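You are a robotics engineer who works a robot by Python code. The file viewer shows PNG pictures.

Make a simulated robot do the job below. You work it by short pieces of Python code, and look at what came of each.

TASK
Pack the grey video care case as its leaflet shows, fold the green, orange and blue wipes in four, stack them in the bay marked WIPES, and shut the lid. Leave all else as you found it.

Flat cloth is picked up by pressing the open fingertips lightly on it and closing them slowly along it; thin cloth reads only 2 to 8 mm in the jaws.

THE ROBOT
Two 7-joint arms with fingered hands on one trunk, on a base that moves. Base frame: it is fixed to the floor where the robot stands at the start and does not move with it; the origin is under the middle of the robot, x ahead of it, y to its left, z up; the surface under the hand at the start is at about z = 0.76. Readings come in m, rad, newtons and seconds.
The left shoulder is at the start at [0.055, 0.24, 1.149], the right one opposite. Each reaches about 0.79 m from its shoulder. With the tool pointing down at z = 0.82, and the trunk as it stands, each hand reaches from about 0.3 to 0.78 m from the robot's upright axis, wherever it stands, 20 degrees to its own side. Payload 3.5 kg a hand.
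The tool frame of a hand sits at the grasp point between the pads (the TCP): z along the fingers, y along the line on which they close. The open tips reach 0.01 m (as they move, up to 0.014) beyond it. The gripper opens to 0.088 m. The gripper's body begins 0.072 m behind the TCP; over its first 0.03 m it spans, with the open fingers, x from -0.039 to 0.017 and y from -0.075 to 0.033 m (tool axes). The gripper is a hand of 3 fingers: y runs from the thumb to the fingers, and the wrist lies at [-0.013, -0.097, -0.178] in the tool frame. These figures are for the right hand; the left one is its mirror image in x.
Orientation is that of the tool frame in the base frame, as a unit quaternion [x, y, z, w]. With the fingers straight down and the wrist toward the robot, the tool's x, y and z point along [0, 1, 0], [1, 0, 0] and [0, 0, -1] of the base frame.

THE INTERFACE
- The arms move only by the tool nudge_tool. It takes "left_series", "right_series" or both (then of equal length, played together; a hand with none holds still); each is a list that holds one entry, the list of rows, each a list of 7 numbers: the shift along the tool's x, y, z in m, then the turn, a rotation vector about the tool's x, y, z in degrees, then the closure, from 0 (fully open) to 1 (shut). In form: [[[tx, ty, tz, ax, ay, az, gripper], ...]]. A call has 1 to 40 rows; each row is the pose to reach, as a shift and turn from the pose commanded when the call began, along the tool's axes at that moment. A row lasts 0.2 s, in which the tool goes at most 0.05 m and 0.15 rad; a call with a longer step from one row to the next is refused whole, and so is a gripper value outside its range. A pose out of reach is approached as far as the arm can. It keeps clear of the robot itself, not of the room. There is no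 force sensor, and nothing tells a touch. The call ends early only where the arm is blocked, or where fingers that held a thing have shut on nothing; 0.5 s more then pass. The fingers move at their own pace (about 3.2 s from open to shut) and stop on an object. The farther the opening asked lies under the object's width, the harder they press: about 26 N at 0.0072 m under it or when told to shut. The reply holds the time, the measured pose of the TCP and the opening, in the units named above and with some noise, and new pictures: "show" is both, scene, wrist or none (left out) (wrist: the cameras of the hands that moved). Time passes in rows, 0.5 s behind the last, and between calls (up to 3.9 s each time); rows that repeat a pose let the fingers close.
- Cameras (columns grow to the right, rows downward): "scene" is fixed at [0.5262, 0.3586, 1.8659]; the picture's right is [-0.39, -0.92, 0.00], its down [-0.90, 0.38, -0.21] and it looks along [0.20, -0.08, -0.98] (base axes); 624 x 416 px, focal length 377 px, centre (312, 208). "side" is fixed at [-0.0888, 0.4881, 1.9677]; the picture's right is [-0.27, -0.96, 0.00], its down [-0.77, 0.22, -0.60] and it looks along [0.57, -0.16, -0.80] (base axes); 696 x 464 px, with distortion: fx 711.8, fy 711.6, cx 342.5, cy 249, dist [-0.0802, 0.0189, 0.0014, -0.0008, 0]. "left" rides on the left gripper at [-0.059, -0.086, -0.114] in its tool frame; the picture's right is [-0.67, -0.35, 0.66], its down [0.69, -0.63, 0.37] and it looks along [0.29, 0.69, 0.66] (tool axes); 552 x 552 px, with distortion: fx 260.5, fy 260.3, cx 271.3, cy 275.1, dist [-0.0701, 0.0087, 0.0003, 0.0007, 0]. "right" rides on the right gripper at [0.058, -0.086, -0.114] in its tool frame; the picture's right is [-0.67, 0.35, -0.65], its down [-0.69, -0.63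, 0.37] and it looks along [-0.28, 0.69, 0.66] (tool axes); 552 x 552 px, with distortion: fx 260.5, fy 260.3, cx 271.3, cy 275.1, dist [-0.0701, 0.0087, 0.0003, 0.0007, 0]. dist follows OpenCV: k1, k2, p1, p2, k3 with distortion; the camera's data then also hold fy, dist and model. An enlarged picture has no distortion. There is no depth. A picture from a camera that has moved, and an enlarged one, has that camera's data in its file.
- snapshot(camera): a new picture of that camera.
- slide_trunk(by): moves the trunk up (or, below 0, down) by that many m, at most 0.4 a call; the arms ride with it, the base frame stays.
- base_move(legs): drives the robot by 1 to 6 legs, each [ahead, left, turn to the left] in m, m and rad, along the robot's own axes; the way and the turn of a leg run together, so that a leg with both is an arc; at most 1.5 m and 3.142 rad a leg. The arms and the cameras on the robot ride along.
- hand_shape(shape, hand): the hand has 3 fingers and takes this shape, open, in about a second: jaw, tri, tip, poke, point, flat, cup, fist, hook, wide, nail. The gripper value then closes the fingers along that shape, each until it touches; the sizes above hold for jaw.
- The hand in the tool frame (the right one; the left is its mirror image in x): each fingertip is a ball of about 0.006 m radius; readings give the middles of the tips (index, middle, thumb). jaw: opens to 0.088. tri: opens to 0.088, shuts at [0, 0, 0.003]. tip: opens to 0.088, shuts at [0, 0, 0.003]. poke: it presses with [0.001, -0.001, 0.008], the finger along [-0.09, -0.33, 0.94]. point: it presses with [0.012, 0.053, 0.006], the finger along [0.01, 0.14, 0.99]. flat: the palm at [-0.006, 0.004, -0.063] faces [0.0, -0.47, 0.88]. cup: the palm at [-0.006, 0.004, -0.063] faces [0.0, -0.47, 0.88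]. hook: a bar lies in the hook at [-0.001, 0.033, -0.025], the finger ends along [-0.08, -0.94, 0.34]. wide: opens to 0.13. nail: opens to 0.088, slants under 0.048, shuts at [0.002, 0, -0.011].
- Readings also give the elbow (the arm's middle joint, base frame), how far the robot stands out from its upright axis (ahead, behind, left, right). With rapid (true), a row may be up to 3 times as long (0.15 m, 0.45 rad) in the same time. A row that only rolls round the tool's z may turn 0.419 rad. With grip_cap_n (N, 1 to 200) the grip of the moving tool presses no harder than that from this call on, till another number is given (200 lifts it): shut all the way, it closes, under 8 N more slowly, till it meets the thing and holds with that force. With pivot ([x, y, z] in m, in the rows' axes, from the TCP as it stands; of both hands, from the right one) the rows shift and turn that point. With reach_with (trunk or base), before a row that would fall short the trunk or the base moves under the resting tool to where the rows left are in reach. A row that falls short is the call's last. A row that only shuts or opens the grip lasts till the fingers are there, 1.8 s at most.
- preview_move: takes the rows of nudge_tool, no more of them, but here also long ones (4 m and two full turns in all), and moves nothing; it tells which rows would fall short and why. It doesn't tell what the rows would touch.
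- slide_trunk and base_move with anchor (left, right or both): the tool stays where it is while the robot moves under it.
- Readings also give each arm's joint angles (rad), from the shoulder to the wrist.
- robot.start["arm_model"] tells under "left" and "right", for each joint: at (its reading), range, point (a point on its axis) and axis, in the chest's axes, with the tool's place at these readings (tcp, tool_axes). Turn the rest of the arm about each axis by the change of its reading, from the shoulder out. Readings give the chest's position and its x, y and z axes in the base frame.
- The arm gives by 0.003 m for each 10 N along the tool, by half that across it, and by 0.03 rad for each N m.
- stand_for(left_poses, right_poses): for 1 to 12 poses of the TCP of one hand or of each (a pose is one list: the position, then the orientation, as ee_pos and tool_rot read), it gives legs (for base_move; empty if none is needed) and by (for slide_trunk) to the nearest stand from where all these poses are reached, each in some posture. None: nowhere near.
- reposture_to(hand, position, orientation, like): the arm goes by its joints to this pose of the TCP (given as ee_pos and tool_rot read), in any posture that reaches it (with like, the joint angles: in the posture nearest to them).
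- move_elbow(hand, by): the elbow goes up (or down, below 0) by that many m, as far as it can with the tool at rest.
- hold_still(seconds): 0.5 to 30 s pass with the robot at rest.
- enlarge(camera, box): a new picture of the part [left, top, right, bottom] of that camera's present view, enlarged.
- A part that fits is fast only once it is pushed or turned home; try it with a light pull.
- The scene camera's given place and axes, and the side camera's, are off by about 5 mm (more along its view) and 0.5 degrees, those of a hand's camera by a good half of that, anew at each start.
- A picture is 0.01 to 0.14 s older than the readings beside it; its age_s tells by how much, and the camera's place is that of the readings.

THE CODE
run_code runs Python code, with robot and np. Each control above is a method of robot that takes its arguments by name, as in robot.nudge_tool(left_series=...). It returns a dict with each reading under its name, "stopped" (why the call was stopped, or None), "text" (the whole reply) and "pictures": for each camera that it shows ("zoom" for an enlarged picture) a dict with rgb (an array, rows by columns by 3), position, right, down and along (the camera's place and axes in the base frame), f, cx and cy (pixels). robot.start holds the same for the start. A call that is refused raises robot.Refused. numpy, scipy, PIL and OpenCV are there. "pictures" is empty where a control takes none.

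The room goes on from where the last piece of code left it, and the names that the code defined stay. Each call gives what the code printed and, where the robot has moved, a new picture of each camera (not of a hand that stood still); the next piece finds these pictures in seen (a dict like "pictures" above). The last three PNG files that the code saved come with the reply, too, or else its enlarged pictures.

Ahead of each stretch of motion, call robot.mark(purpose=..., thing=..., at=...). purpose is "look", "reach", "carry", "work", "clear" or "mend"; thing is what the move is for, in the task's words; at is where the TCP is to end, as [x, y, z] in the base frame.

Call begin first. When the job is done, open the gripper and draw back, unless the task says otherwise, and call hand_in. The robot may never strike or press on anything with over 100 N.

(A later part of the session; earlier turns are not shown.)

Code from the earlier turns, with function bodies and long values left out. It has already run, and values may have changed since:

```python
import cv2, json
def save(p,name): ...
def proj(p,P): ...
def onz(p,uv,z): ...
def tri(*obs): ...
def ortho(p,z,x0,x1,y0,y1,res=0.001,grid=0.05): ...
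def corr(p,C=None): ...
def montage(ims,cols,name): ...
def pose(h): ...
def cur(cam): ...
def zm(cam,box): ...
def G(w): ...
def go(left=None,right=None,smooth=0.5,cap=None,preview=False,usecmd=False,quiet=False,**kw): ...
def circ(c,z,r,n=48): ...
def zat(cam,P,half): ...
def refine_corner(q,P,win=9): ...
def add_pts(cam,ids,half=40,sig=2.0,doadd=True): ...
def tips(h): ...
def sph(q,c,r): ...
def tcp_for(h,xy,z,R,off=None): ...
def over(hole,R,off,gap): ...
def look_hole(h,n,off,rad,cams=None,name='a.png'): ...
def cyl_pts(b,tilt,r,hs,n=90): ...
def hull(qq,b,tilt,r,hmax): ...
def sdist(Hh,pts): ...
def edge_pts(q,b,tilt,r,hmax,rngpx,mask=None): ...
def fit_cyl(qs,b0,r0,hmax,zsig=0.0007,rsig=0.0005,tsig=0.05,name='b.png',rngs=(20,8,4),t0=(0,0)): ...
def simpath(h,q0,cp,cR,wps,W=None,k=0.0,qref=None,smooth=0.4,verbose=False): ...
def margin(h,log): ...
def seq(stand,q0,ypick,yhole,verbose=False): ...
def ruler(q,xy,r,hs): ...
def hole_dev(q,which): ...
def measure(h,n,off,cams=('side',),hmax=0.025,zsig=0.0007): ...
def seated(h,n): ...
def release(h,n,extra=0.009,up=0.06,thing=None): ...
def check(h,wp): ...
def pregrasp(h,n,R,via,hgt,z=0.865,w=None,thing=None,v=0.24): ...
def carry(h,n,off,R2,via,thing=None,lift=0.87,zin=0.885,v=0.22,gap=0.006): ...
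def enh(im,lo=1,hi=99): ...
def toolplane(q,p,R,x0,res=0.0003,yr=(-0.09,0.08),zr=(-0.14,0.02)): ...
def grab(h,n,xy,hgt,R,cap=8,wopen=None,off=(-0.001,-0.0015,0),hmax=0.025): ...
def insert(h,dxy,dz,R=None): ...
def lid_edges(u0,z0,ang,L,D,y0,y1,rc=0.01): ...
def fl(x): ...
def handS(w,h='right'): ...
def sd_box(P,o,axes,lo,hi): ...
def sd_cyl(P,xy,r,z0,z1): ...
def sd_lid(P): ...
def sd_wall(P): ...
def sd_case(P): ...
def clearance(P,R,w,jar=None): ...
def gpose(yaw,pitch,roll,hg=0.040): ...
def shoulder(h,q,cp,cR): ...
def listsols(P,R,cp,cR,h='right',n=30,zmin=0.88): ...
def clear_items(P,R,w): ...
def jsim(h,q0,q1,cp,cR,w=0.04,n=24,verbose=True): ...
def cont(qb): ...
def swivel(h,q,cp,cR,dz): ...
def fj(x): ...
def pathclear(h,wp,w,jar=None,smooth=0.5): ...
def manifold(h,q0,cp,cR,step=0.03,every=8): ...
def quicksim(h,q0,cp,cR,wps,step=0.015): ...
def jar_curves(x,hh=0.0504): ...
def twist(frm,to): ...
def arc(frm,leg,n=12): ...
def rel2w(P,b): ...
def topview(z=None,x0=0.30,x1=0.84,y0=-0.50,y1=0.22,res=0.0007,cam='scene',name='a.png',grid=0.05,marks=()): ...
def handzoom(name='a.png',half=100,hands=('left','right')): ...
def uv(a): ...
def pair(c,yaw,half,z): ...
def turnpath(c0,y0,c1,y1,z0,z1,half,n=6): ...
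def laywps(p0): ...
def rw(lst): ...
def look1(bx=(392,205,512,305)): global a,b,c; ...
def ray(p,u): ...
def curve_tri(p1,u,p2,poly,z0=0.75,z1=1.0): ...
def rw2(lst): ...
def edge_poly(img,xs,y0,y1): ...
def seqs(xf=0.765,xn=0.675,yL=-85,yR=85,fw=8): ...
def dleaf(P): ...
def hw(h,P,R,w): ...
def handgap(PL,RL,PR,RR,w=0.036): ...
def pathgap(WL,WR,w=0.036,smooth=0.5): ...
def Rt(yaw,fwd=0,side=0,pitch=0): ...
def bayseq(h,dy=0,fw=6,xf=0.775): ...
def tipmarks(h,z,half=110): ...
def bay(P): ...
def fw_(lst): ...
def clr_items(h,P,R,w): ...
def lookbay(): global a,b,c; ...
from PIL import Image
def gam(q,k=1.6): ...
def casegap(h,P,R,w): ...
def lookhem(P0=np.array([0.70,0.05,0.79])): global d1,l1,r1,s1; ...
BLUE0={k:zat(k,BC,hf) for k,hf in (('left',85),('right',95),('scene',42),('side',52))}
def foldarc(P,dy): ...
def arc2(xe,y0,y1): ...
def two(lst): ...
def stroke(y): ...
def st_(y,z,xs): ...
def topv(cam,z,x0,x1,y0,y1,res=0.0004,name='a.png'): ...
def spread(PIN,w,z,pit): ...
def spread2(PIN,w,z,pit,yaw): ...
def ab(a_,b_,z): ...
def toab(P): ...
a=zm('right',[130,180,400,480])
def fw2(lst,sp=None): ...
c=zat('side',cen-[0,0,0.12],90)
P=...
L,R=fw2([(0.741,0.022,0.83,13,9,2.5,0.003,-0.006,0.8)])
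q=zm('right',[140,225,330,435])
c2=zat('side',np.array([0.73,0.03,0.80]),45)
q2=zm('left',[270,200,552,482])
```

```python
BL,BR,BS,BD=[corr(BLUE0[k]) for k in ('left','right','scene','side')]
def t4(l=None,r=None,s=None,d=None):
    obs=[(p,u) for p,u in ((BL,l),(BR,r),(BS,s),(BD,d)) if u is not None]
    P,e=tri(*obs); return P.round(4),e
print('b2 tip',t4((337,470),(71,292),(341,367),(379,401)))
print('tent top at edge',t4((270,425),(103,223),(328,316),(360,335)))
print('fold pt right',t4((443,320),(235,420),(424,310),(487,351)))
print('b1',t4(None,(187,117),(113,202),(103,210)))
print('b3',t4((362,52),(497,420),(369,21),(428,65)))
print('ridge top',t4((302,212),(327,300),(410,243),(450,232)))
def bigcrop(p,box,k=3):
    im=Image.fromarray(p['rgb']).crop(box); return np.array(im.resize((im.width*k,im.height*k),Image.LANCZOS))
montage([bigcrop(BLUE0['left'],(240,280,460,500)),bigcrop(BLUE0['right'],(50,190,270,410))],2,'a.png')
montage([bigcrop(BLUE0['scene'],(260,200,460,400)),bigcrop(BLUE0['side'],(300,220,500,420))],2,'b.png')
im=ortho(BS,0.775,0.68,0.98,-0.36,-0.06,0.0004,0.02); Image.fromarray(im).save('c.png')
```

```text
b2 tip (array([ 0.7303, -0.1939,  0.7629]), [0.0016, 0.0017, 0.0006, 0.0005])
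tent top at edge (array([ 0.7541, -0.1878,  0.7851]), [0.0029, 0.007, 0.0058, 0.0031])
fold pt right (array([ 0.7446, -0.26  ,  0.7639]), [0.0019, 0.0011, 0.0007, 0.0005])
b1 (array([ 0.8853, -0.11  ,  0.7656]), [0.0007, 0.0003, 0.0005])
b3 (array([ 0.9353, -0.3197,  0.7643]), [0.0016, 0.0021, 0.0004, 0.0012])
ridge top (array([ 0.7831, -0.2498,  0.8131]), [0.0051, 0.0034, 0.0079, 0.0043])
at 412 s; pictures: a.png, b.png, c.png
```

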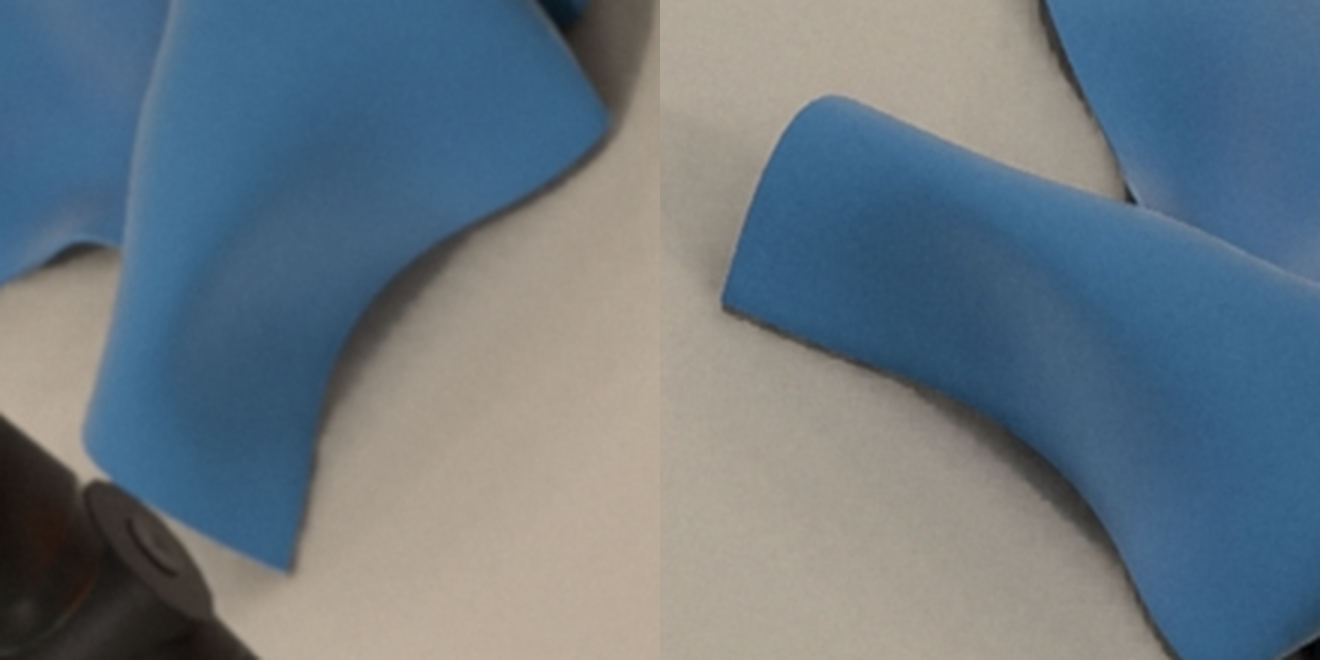

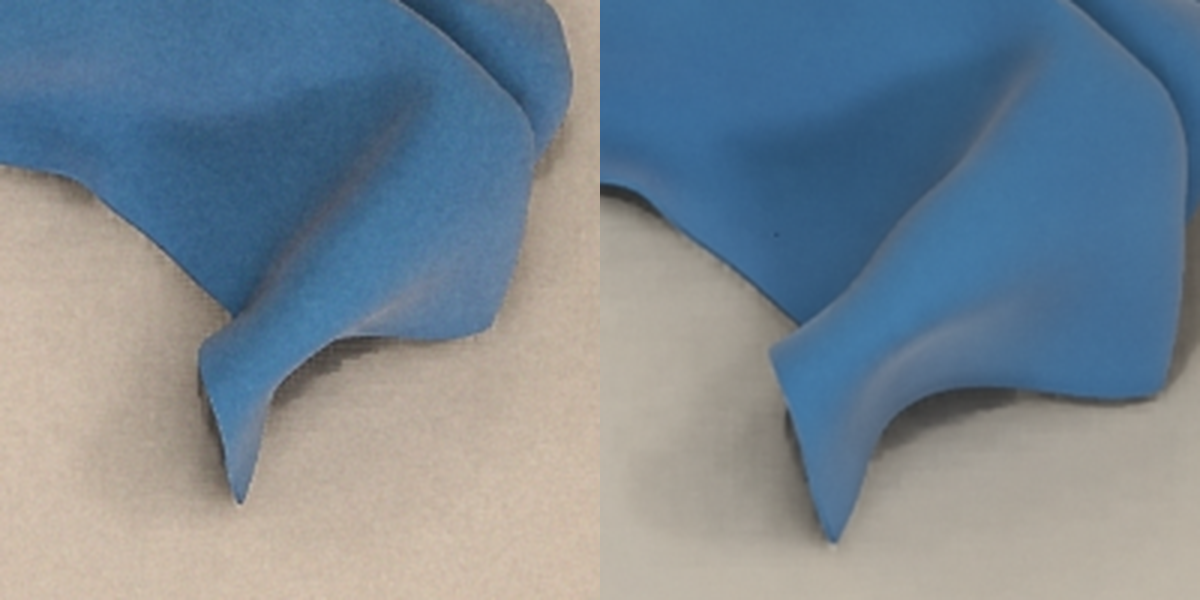

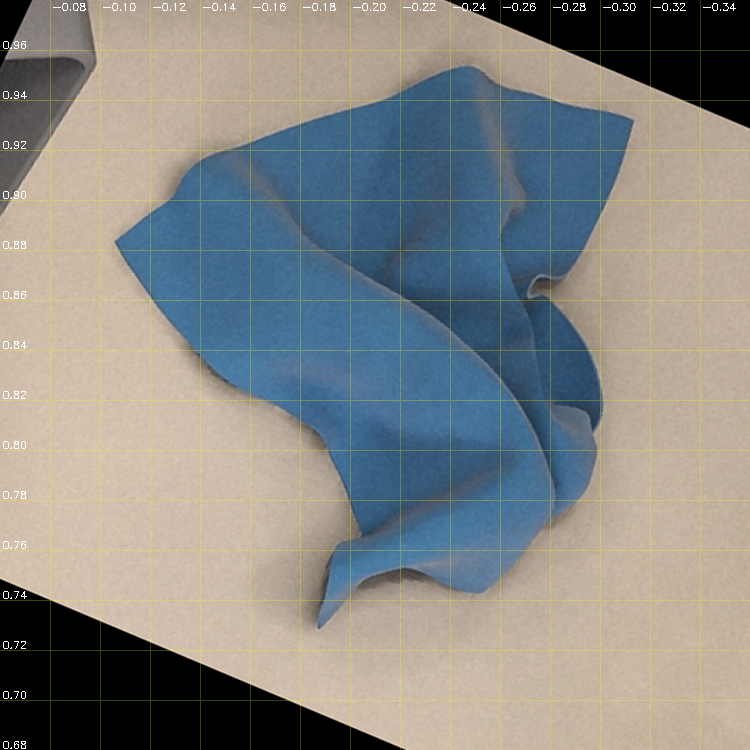

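```python
robot.mark(purpose='clear',thing='orange wipe',at=[0.70,-0.06,0.885])
pL,RL=pose('left'); pR,RR=pose('right')
L=[(pL+[-0.003,0.008,0.025],None,None,('t',0.6)),(np.array([0.755,0.075,0.885]),Rt(-65,8,pitch=2),None,('t',1.0))]
R=[(pR+[-0.002,-0.004,0.025],None,None,('t',0.6)),(np.array([0.70,-0.06,0.885]),Rt(72,10,pitch=3),G(0.04),('t',1.0))]
check('left',[(a if a is not None else pL,b if b is not None else RL,0,0) for a,b,_,_ in L]); check('right',[(a,b if b is not None else RR,0,0) for a,b,_,_ in R])
print(pathgap([(a,b if b is not None else RL,0,0) for a,b,_,_ in L],[(a,b if b is not None else RR,0,0) for a,b,_,_ in R],0.03))
r=go(left=L,right=R,usecmd=True)
P=np.array([0.74,0.04,0.795])
montage([zat('left',P,130)['rgb'],zat('right',P,110)['rgb']],2,'b.png')
c=zat('side',P,50); save(c,'c.png'); a=zat('scene',P,35); save(a,'a.png')
```

```text
sim [ 1.35  0.61 -0.59  1.15  1.71 -1.4  -0.21] err 0.0 (0.81, 2) elbow zmin 0.978
sim [ 1.32  0.69 -0.73  1.45  1.72 -1.31 -0.1 ] err 0.0 (0.85, 2) elbow zmin 0.963
code23:11: RuntimeWarning: divide by zero encountered in scalar divide
  d=v[1] if isinstance(v,tuple) else max(np.linalg.norm(p-P[-1])/v,(Rs[-1].inv()*R).magnitude()/0.6,0.04)
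Traceback (most recent call last):
  File "code227", line 6, in <module>
    print(pathgap([(a,b if b is not None else RL,0,0) for a,b,_,_ in L],[(a,b if b is not None else RR,0,0) for a,b,_,_ in R],0.03))
          ~~~~~~~^^^^^^^^^^^^^^^^^^^^^^^^^^^^^^^^^^^^^^^^^^^^^^^^^^^^^^^^^^^^^^^^^^^^^^^^^^^^^^^^^^^^^^^^^^^^^^^^^^^^^^^^^^^^^^^^^^
  File "code144", line 3, in pathgap
    a_=traj(pl,rl,GR['left'],WL,smooth)[0]; b_=traj(pr,rr,GR['right'],WR,smooth)[0]
       ~~~~^^^^^^^^^^^^^^^^^^^^^^^^^^^^
  File "code23", line 14, in traj
    tot=T[-1]+smooth; n=max(1,int(np.ceil(tot/0.2-1e-6))); t=np.arange(-smooth*1.5,T[-1]+smooth*1.5+dt,dt)
                              ~~~^^^^^^^^^^^^^^^^^^^^^^^
OverflowError: cannot convert float infinity to integer
at 412 s; pictures: none, as the robot has not moved
```

```python
L=[(pL+[-0.003,0.008,0.025],RL,None,('t',0.6)),(np.array([0.755,0.075,0.885]),Rt(-65,8,pitch=2),None,('t',1.0))]
R=[(pR+[-0.002,-0.004,0.025],RR,None,('t',0.6)),(np.array([0.70,-0.06,0.885]),Rt(72,10,pitch=3),G(0.04),('t',1.0))]
g_=pathgap(L,R,0.03); print(g_)
assert g_>0.008
r=go(left=L,right=R,usecmd=True)
P=np.array([0.74,0.04,0.795])
montage([zat('left',P,130)['rgb'],zat('right',P,110)['rgb']],2,'b.png')
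c=zat('side',P,50); save(c,'c.png'); a=zat('scene',P,35); save(a,'a.png')
```

```text
0.0129
t=414.2 stopped=None
 left [0.7546, 0.0747, 0.8857] yaw -65.6 z [ 0.152 -0.034 -0.988] w 0.0285 q [1.361, 0.63, -0.632, 1.176, 1.737, -1.377, -0.192] el [0.452, 0.313, 0.987]
 right [0.6999, -0.0618, 0.8847] yaw 72.5 z [ 0.192  0.052 -0.98 ] w 0.0382 q [1.307, 0.709, -0.719, 1.477, 1.714, -1.311, -0.089] el [0.445, -0.361, 0.98]
 base [0.0762, -0.0186, 0.005] chest [0.1208, -0.0139, 1.0667]
at 414 s; pictures: scene, right, left, side, b.png, c.png, a.png
```

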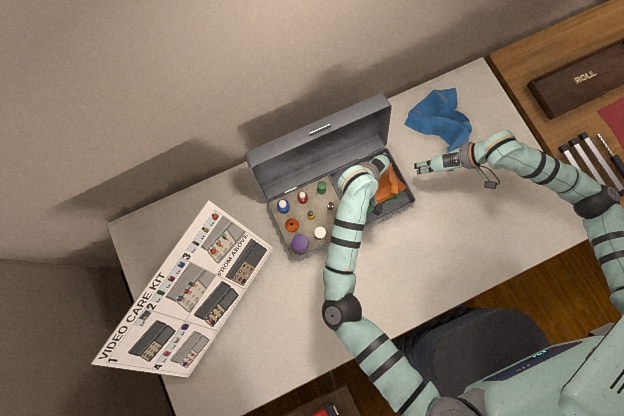

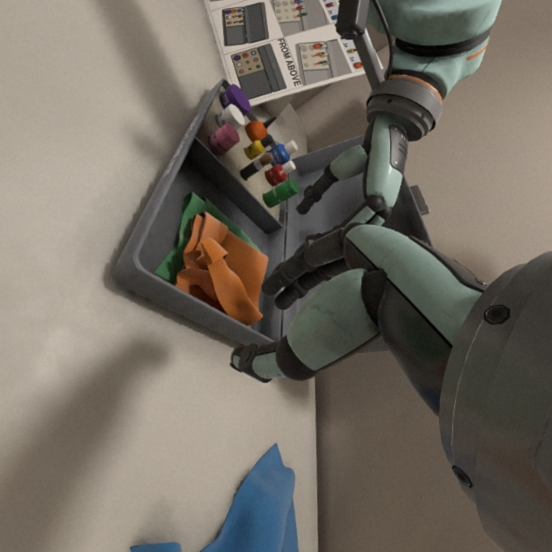

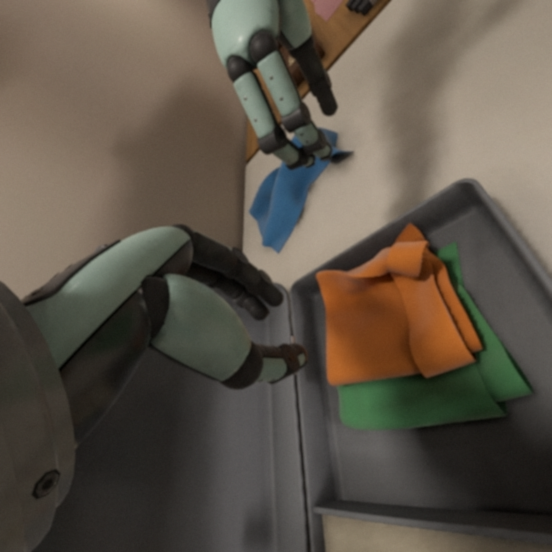

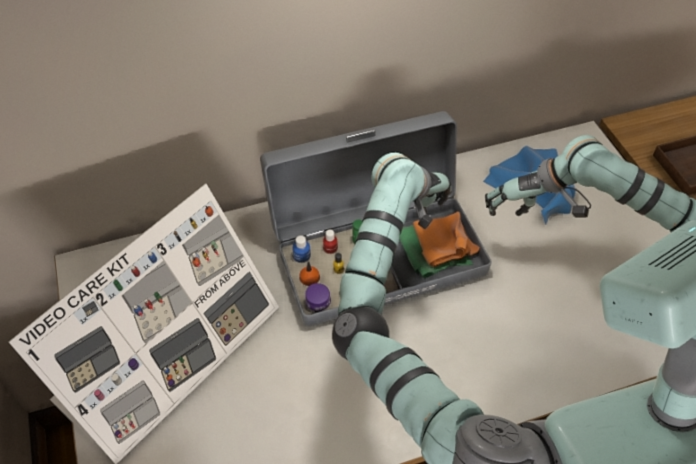

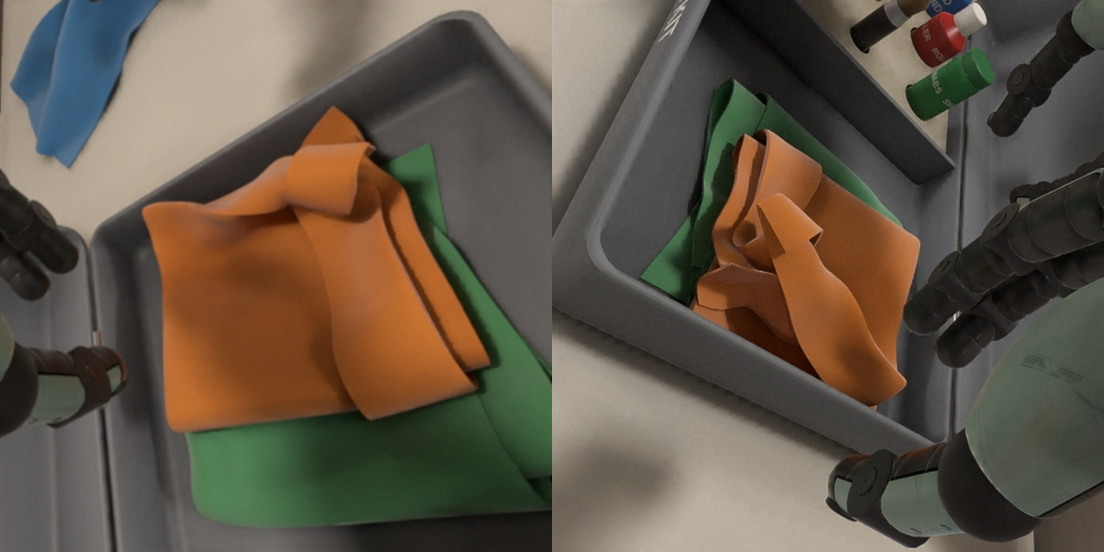

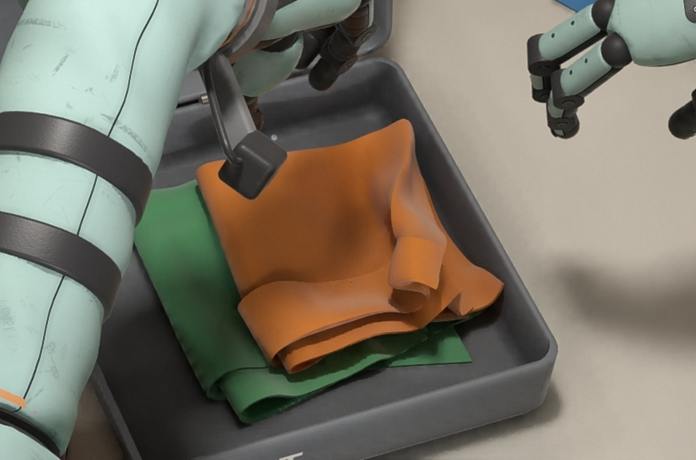

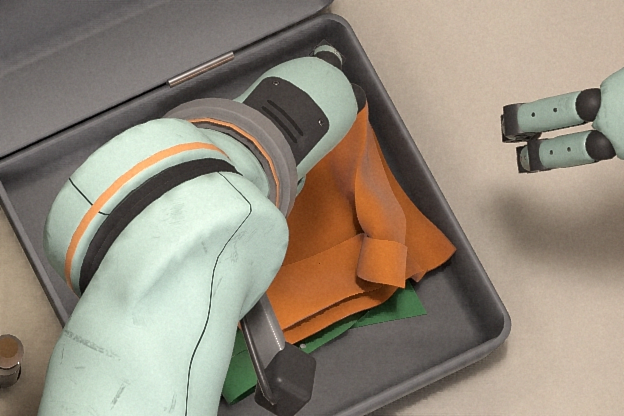

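```python
P=np.array([0.72,0.025,0.805])
ql=zat('left',P,60); qr=zat('right',P,46); qs=zat('scene',P,20); qd=zat('side',P,26)
montage([ql['rgb'],qr['rgb']],2,'a.png'); save(qs,'b.png'); save(qd,'c.png')
```

```text
at 414 s; pictures: a.png, b.png, c.png
```

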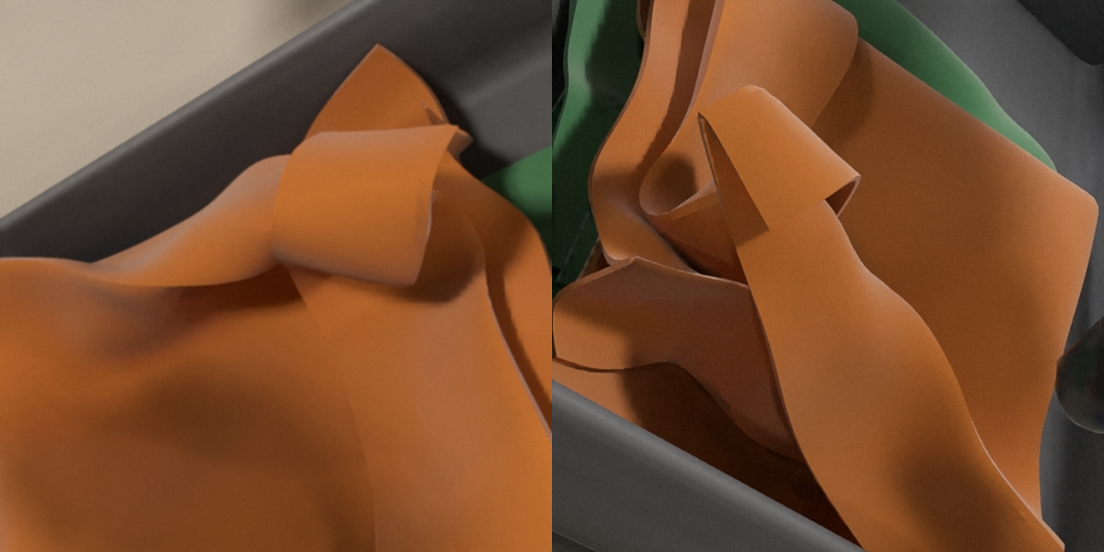

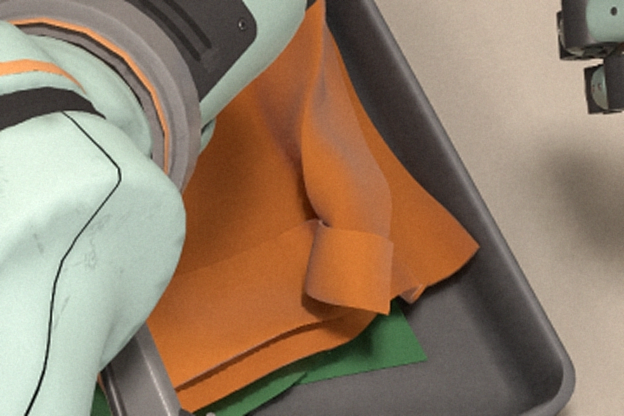

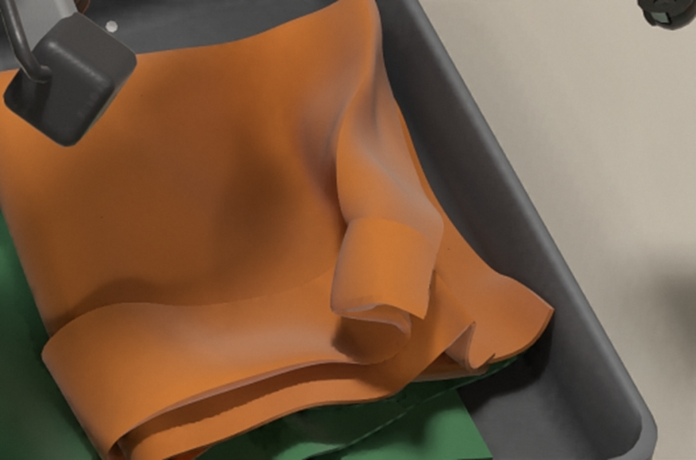

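```python
QL,QR,QS,QD=[corr(x) for x in (ql,qr,qs,qd)]
def t4b(l=None,r=None,s=None,d=None):
    obs=[(p,u) for p,u in ((QL,l),(QR,r),(QS,s),(QD,d)) if u is not None]
    P,e=tri(*obs); return P.round(4),e
print('top corner',t4b(None,(215,229),(392,241),None))
print('roll near right',t4b((457,126),(148,114),(388,314),(425,319)))
print('roll near left',t4b((415,284),(200,86),(306,295),(332,310)))
print('roll far left',t4b((273,255),(308,177),(320,224),(348,222)))
print('lower near corner',t4b((378,45),None,(479,249),(553,312)))
print('2nd corner?',t4b((472,138),(83,259),(412,302),(476,370)))
print('far corner', tri((corr(cur('left')),(319,273)),(corr(cur('right')),(262,319))))
print('far fold corner', tri((corr(cur('left')),(331,384)),(corr(cur('right')),(268,259))))
print('near fold corner', tri((corr(cur('left')),(481,348)),(corr(cur('right')),(196,215))))
```

```text
top corner (array([0.6989, 0.0131, 0.8178]), [0.0016, 0.0016])
roll near right (array([0.6814, 0.023 , 0.8187]), [0.001, 0.0014, 0.0003, 0.0002])
roll near left (array([0.6942, 0.0407, 0.8129]), [0.0023, 0.004, 0.0023, 0.0009])
roll far left (array([0.7108, 0.031 , 0.8216]), [0.0011, 0.0019, 0.0014, 0.0005])
lower near corner (array([ 0.6935, -0.018 ,  0.7916]), [0.0009, 0.0006, 0.0003])
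2nd corner? (array([0.6853, 0.0086, 0.7955]), [0.0021, 0.0043, 0.001, 0.005])
far corner (array([ 0.7798, -0.0035,  0.811 ]), [0.0004, 0.0004])
far fold corner (array([0.7887, 0.093 , 0.8012]), [0.0002, 0.0002])
near fold corner (array([0.6845, 0.0851, 0.7849]), [0.0028, 0.0028])
at 414 s; pictures: none, as the robot has not moved
```

```python
Rl=Rt(-8,0,pitch=2)
L=[(np.array([0.729,0.062,0.835]),Rl,G(0.046),('t',1.8)),
   (np.array([0.728,0.047,0.817]),Rl,None,('t',0.6)),
   (np.array([0.728,0.022,0.811]),Rl,None,('t',0.8)),
   (np.array([0.728,0.011,0.799]),Rl,None,('t',0.6)),
   (np.array([0.728,0.011,0.787]),Rl,None,('t',0.6))]
Rr=Rt(20,0,pitch=2)
R=[(np.array([0.735,-0.17,0.87]),Rt(35,3,pitch=2),G(0.05),('t',1.6)),(np.array([0.752,-0.203,0.835]),Rr,None,('t',1.2))]
check('left',L); check('right',R); print(pathgap(L,R,0.05)); print(casegap('left',L[-1][0],Rl,0.046))
```

```text
sim [ 1.28  0.43 -0.88  1.33  0.96 -1.49  1.32] err 0.0 (0.83, 2) elbow zmin 0.938
sim [ 1.21  0.86 -0.75  1.41  1.33 -1.28  0.73] err 0.0 (1.0, 4) elbow zmin 0.975
0.0615
{'front': 0.035, 'right': 0.008, 'back': 0.049, 'div': 0.126}
at 414 s; pictures: none, as the robot has not moved
```

```python
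robot.mark(purpose='work',thing='orange wipe',at=[0.728,0.011,0.787])
r=go(left=L,right=R,usecmd=True)
print(np.round(tips('left'),4))
P=np.array([0.72,0.025,0.80])
ql=zat('left',P,90); qd=zat('side',P,45); save(qd,'c.png'); save(ql,'a.png')
qb=zat('right',np.array([0.755,-0.205,0.785]),110); save(qb,'b.png')
```

```text
t=420.2 stopped=None
 left [0.7281, 0.0102, 0.787] yaw -8.2 z [ 0.035 -0.007 -0.999] w 0.046 q [1.281, 0.436, -0.878, 1.344, 0.958, -1.496, 1.323] el [0.445, 0.263, 0.938]
 right [0.752, -0.2046, 0.8353] yaw 20.2 z [ 0.031  0.017 -0.999] w 0.0495 q [1.208, 0.873, -0.747, 1.431, 1.344, -1.276, 0.728] el [0.418, -0.41, 0.978]
 base [0.0762, -0.0186, 0.005] chest [0.1206, -0.0146, 1.0667]
[[0.7555 0.0014 0.785 ]
 [0.7577 0.0153 0.7854]
 [0.6987 0.0144 0.7828]]
at 420 s; pictures: scene, right, left, side, c.png, a.png, b.png
```

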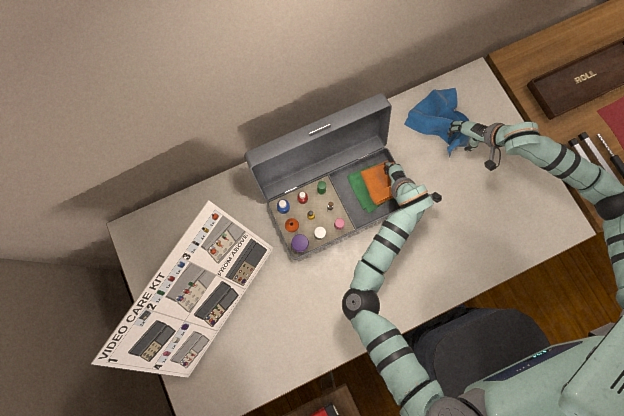

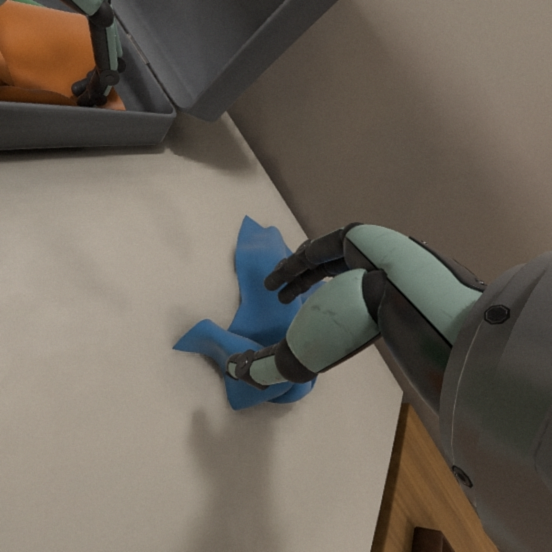

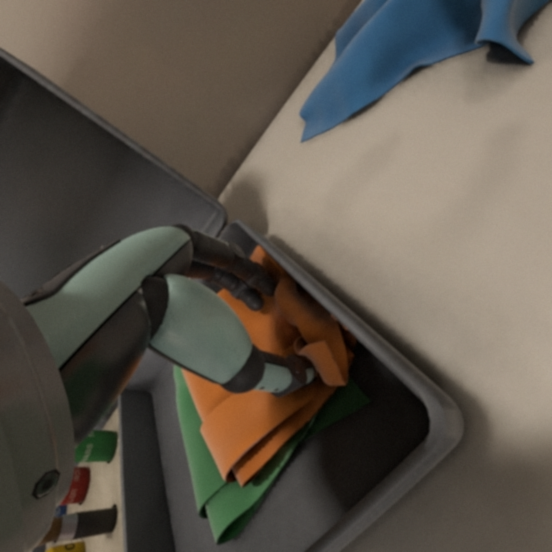

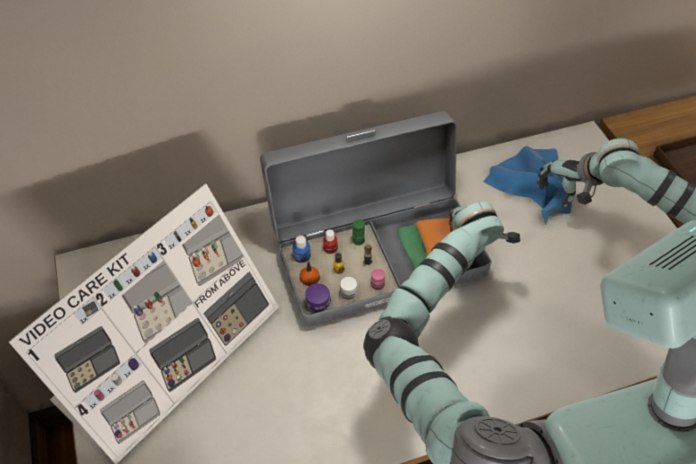

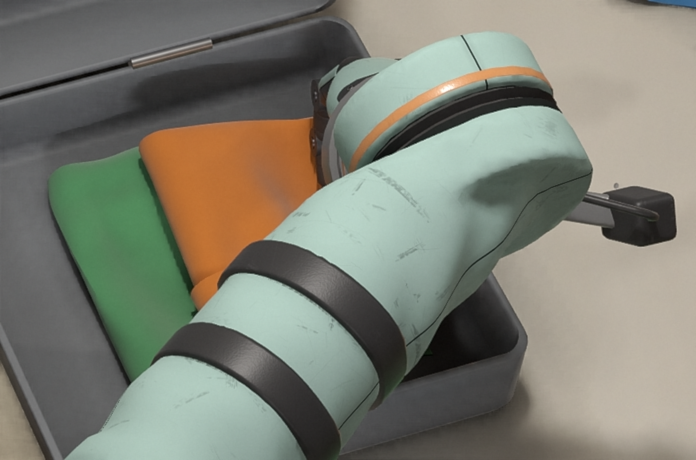

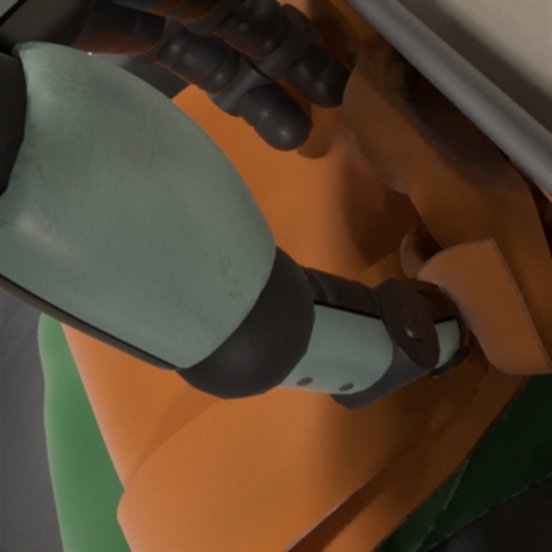

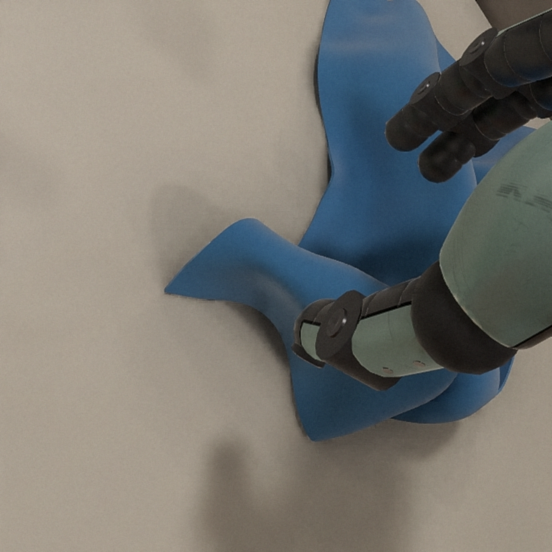

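```python
QB=corr(qb)
print('tip',tri((QB,(165,292)),(BL,(337,470)),(BS,(341,367))))
rays=[np.array([onz(QB,u,z) for z in np.arange(0.765,0.815,0.005)]) for u in [(200,255),(235,223),(252,219),(300,247)]]
ims=[]
for p,key,box in ((BL,'left',(240,280,460,500)),(BR,'right',(50,190,270,410)),(BS,'scene',(250,180,470,400)),(BD,'side',(290,200,510,420))):
    im=bigcrop(BLUE0[key],box).copy()
    for j,ry in enumerate(rays):
        U=(proj(p,ry)-box[:2])*3
        for i,u in enumerate(U):
            cv2.circle(im,(int(u[0]),int(u[1])),4 if i%2==1 else 2,[(255,0,0),(0,255,0),(255,255,0),(255,0,255)][j],-1)
    ims.append(im)
montage(ims,2,'a.png')
for ry in rays: print(ry[[3,4,5,6]].round(3).tolist())
```

```text
tip (array([ 0.7311, -0.1941,  0.7611]), [0.0016, 0.0009, 0.0008])
[[0.736, -0.188, 0.78], [0.733, -0.188, 0.785], [0.731, -0.188, 0.79], [0.728, -0.187, 0.795]]
[[0.751, -0.186, 0.78], [0.748, -0.186, 0.785], [0.745, -0.185, 0.79], [0.742, -0.185, 0.795]]
[[0.757, -0.188, 0.78], [0.754, -0.187, 0.785], [0.751, -0.187, 0.79], [0.747, -0.187, 0.795]]
[[0.767, -0.204, 0.78], [0.764, -0.203, 0.785], [0.76, -0.203, 0.79], [0.756, -0.202, 0.795]]
at 420 s; pictures: a.png
```

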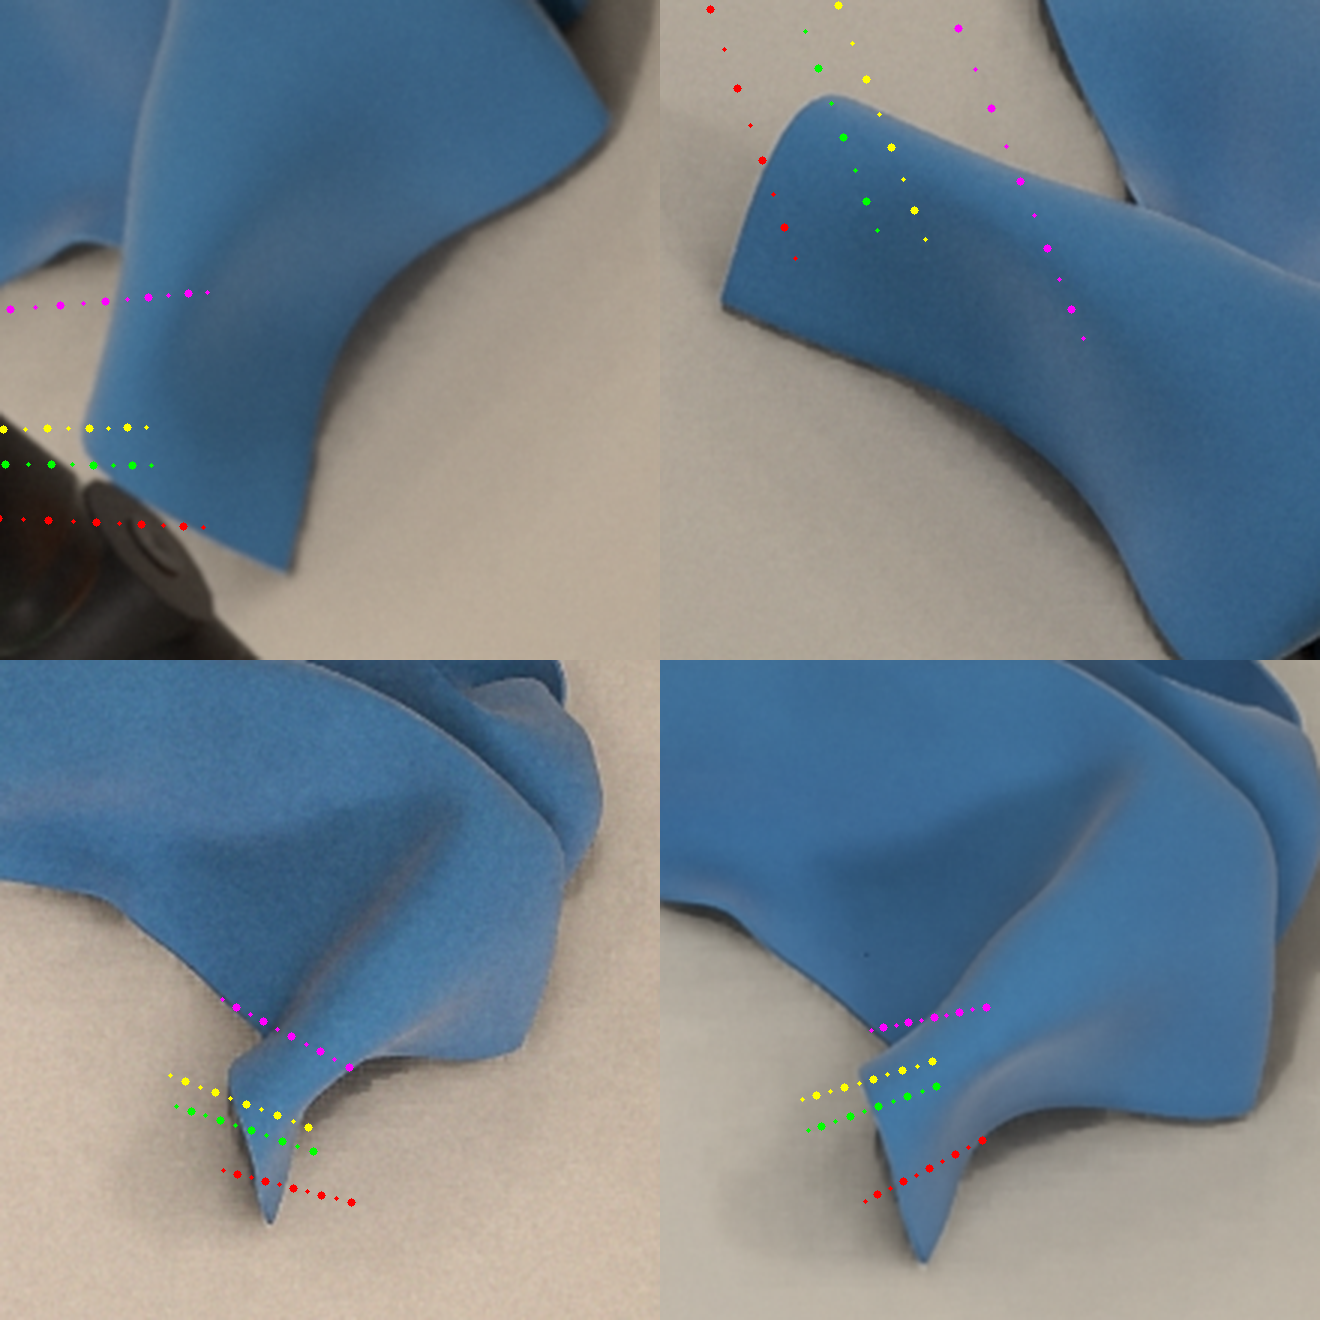

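```python
robot.mark(purpose='reach',thing='blue wipe',at=[0.753,-0.203,0.774])
pL,RL=pose('left')
L=[(pL+[0,0.003,0.04],RL,None,('t',0.9)),(np.array([0.69,0.06,0.875]),Rt(-35,0,pitch=2),None,('t',1.1)),(np.array([0.60,0.08,0.885]),Rt(-65,0,pitch=2),G(0.04),('t',1.4))]
Rr=Rt(22,0,pitch=2)
R=[(np.array([0.753,-0.203,0.80]),Rr,G(0.044),('t',0.8)),(np.array([0.753,-0.203,0.774]),Rr,None,('t',0.9)),(np.array([0.753,-0.203,0.774]),Rr,None,('t',0.3)),(np.array([0.753,-0.203,0.774]),Rr,1.0,('t',1.8)),(np.array([0.753,-0.203,0.774]),Rr,1.0,('t',0.4))]
check('left',L)
r=go(left=L,right=R,usecmd=True)
lookbay()
qb=zat('right',np.array([0.755,-0.205,0.78]),110); save(qb,'b.png')
```

```text
sim [ 1.13  0.88 -0.62  1.87  1.8  -1.49  0.32] err 0.0 (0.64, 4) elbow zmin 0.941
t=425.8 stopped=None
 left [0.6002, 0.0802, 0.8855] yaw -65.0 z [ 0.013 -0.032 -0.999] w 0.0402 q [1.152, 0.901, -0.644, 1.88, 1.801, -1.471, 0.328] el [0.402, 0.398, 0.972]
 right [0.7531, -0.2041, 0.7743] yaw 21.9 z [ 0.034  0.015 -0.999] w 0.0035 q [1.127, 0.81, -0.766, 1.347, 1.253, -1.127, 0.607] el [0.411, -0.402, 0.949]
 base [0.0762, -0.0186, 0.005] chest [0.1203, -0.014, 1.0667]
at 426 s; pictures: scene, right, left, side, c.png, a.png, b.png
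```

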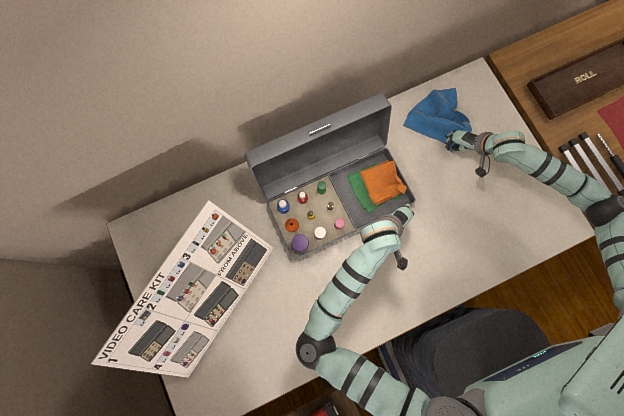

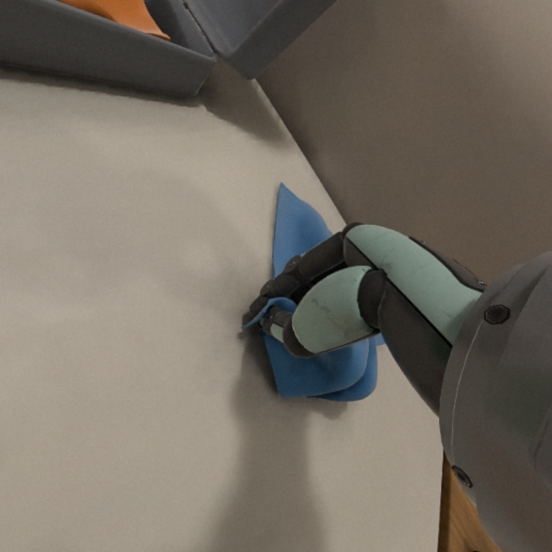

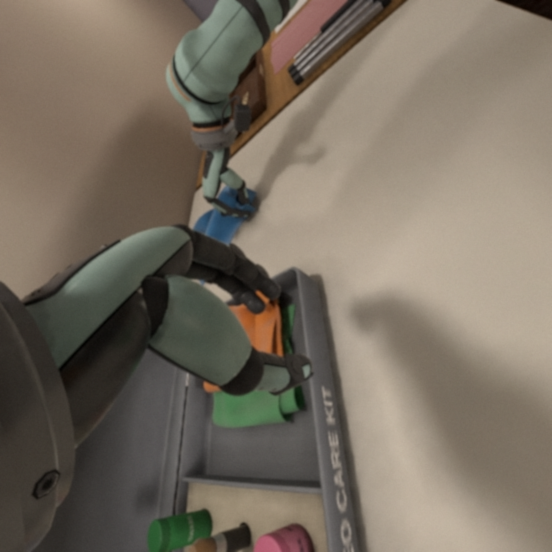

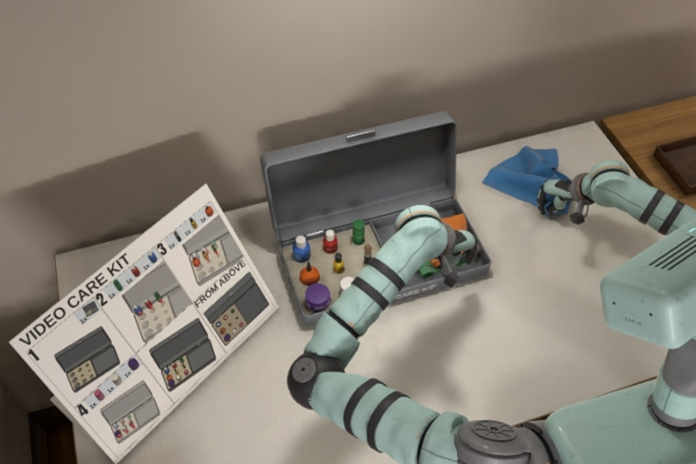

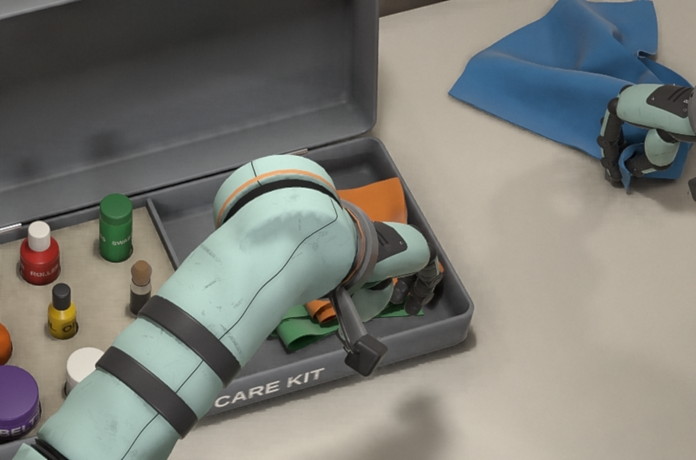

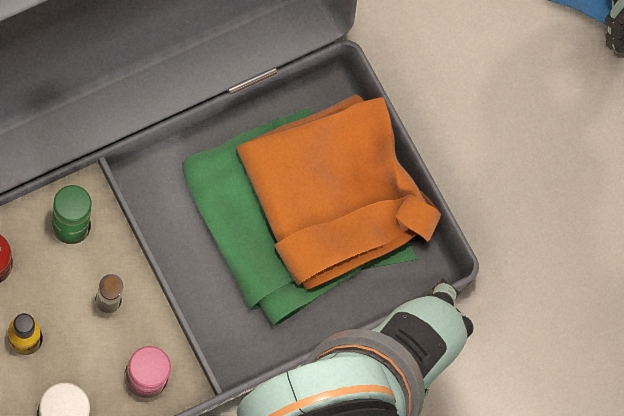

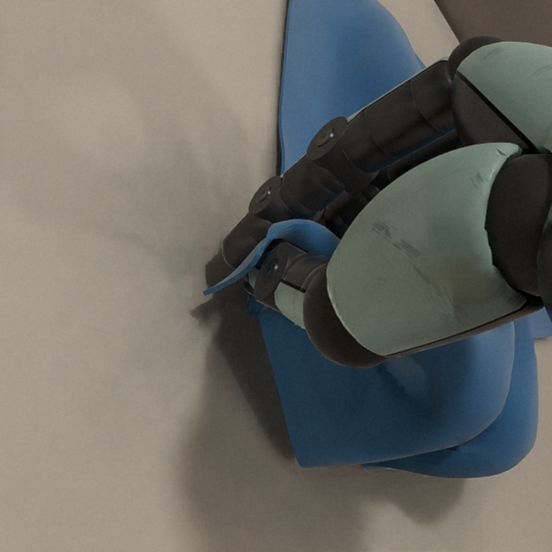

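```python
robot.mark(purpose='carry',thing='blue wipe',at=[0.49,-0.31,0.79])
R=[(np.array([0.735,-0.206,0.786]),Rt(23,0,pitch=2),None,('t',0.7)),(np.array([0.61,-0.245,0.79]),Rt(40,0,pitch=2),None,('t',1.4)),(np.array([0.49,-0.31,0.79]),Rt(60,0,pitch=2),None,('t',1.6))]
L=[(np.array([0.59,0.05,0.88]),Rt(-70,0,pitch=2),None,('t',1.8)),(np.array([0.57,-0.03,0.87]),Rt(-85,0,pitch=2),None,('t',1.9))]
check('right',R); check('left',L); print(pathgap(L,R,0.04))
r=go(left=L,right=R,usecmd=True)
topview(0.77,0.40,0.86,-0.46,0.02,0.0007,'scene','a.png',0.05)
c=zat('side',np.array([0.6,-0.23,0.78]),110); save(c,'c.png')
```

```text
sim [ 0.32  1.61 -0.41  2.13  1.99 -0.76 -0.41] err 0.0 (0.39, 4) elbow zmin 0.949
sim [ 1.27  0.61 -0.77  1.73  1.84 -1.51  0.13] err 0.0 (0.64, 4) elbow zmin 0.956
0.1962
t=430.5 stopped=None
 left [0.5704, -0.0304, 0.8703] yaw -84.8 z [-0.    -0.036 -0.999] w 0.0402 q [1.265, 0.611, -0.761, 1.738, 1.841, -1.522, 0.143] el [0.44, 0.314, 0.956]
 right [0.49, -0.3115, 0.7892] yaw 60.0 z [ 0.018  0.037 -0.999] w 0.0027 q [0.298, 1.623, -0.398, 2.128, 2.014, -0.738, -0.442] el [0.216, -0.5509, 1.061]
 base [0.0762, -0.0186, 0.005] chest [0.1194, -0.0152, 1.067]
at 430 s; pictures: scene, right, left, side, a.png, c.png
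```

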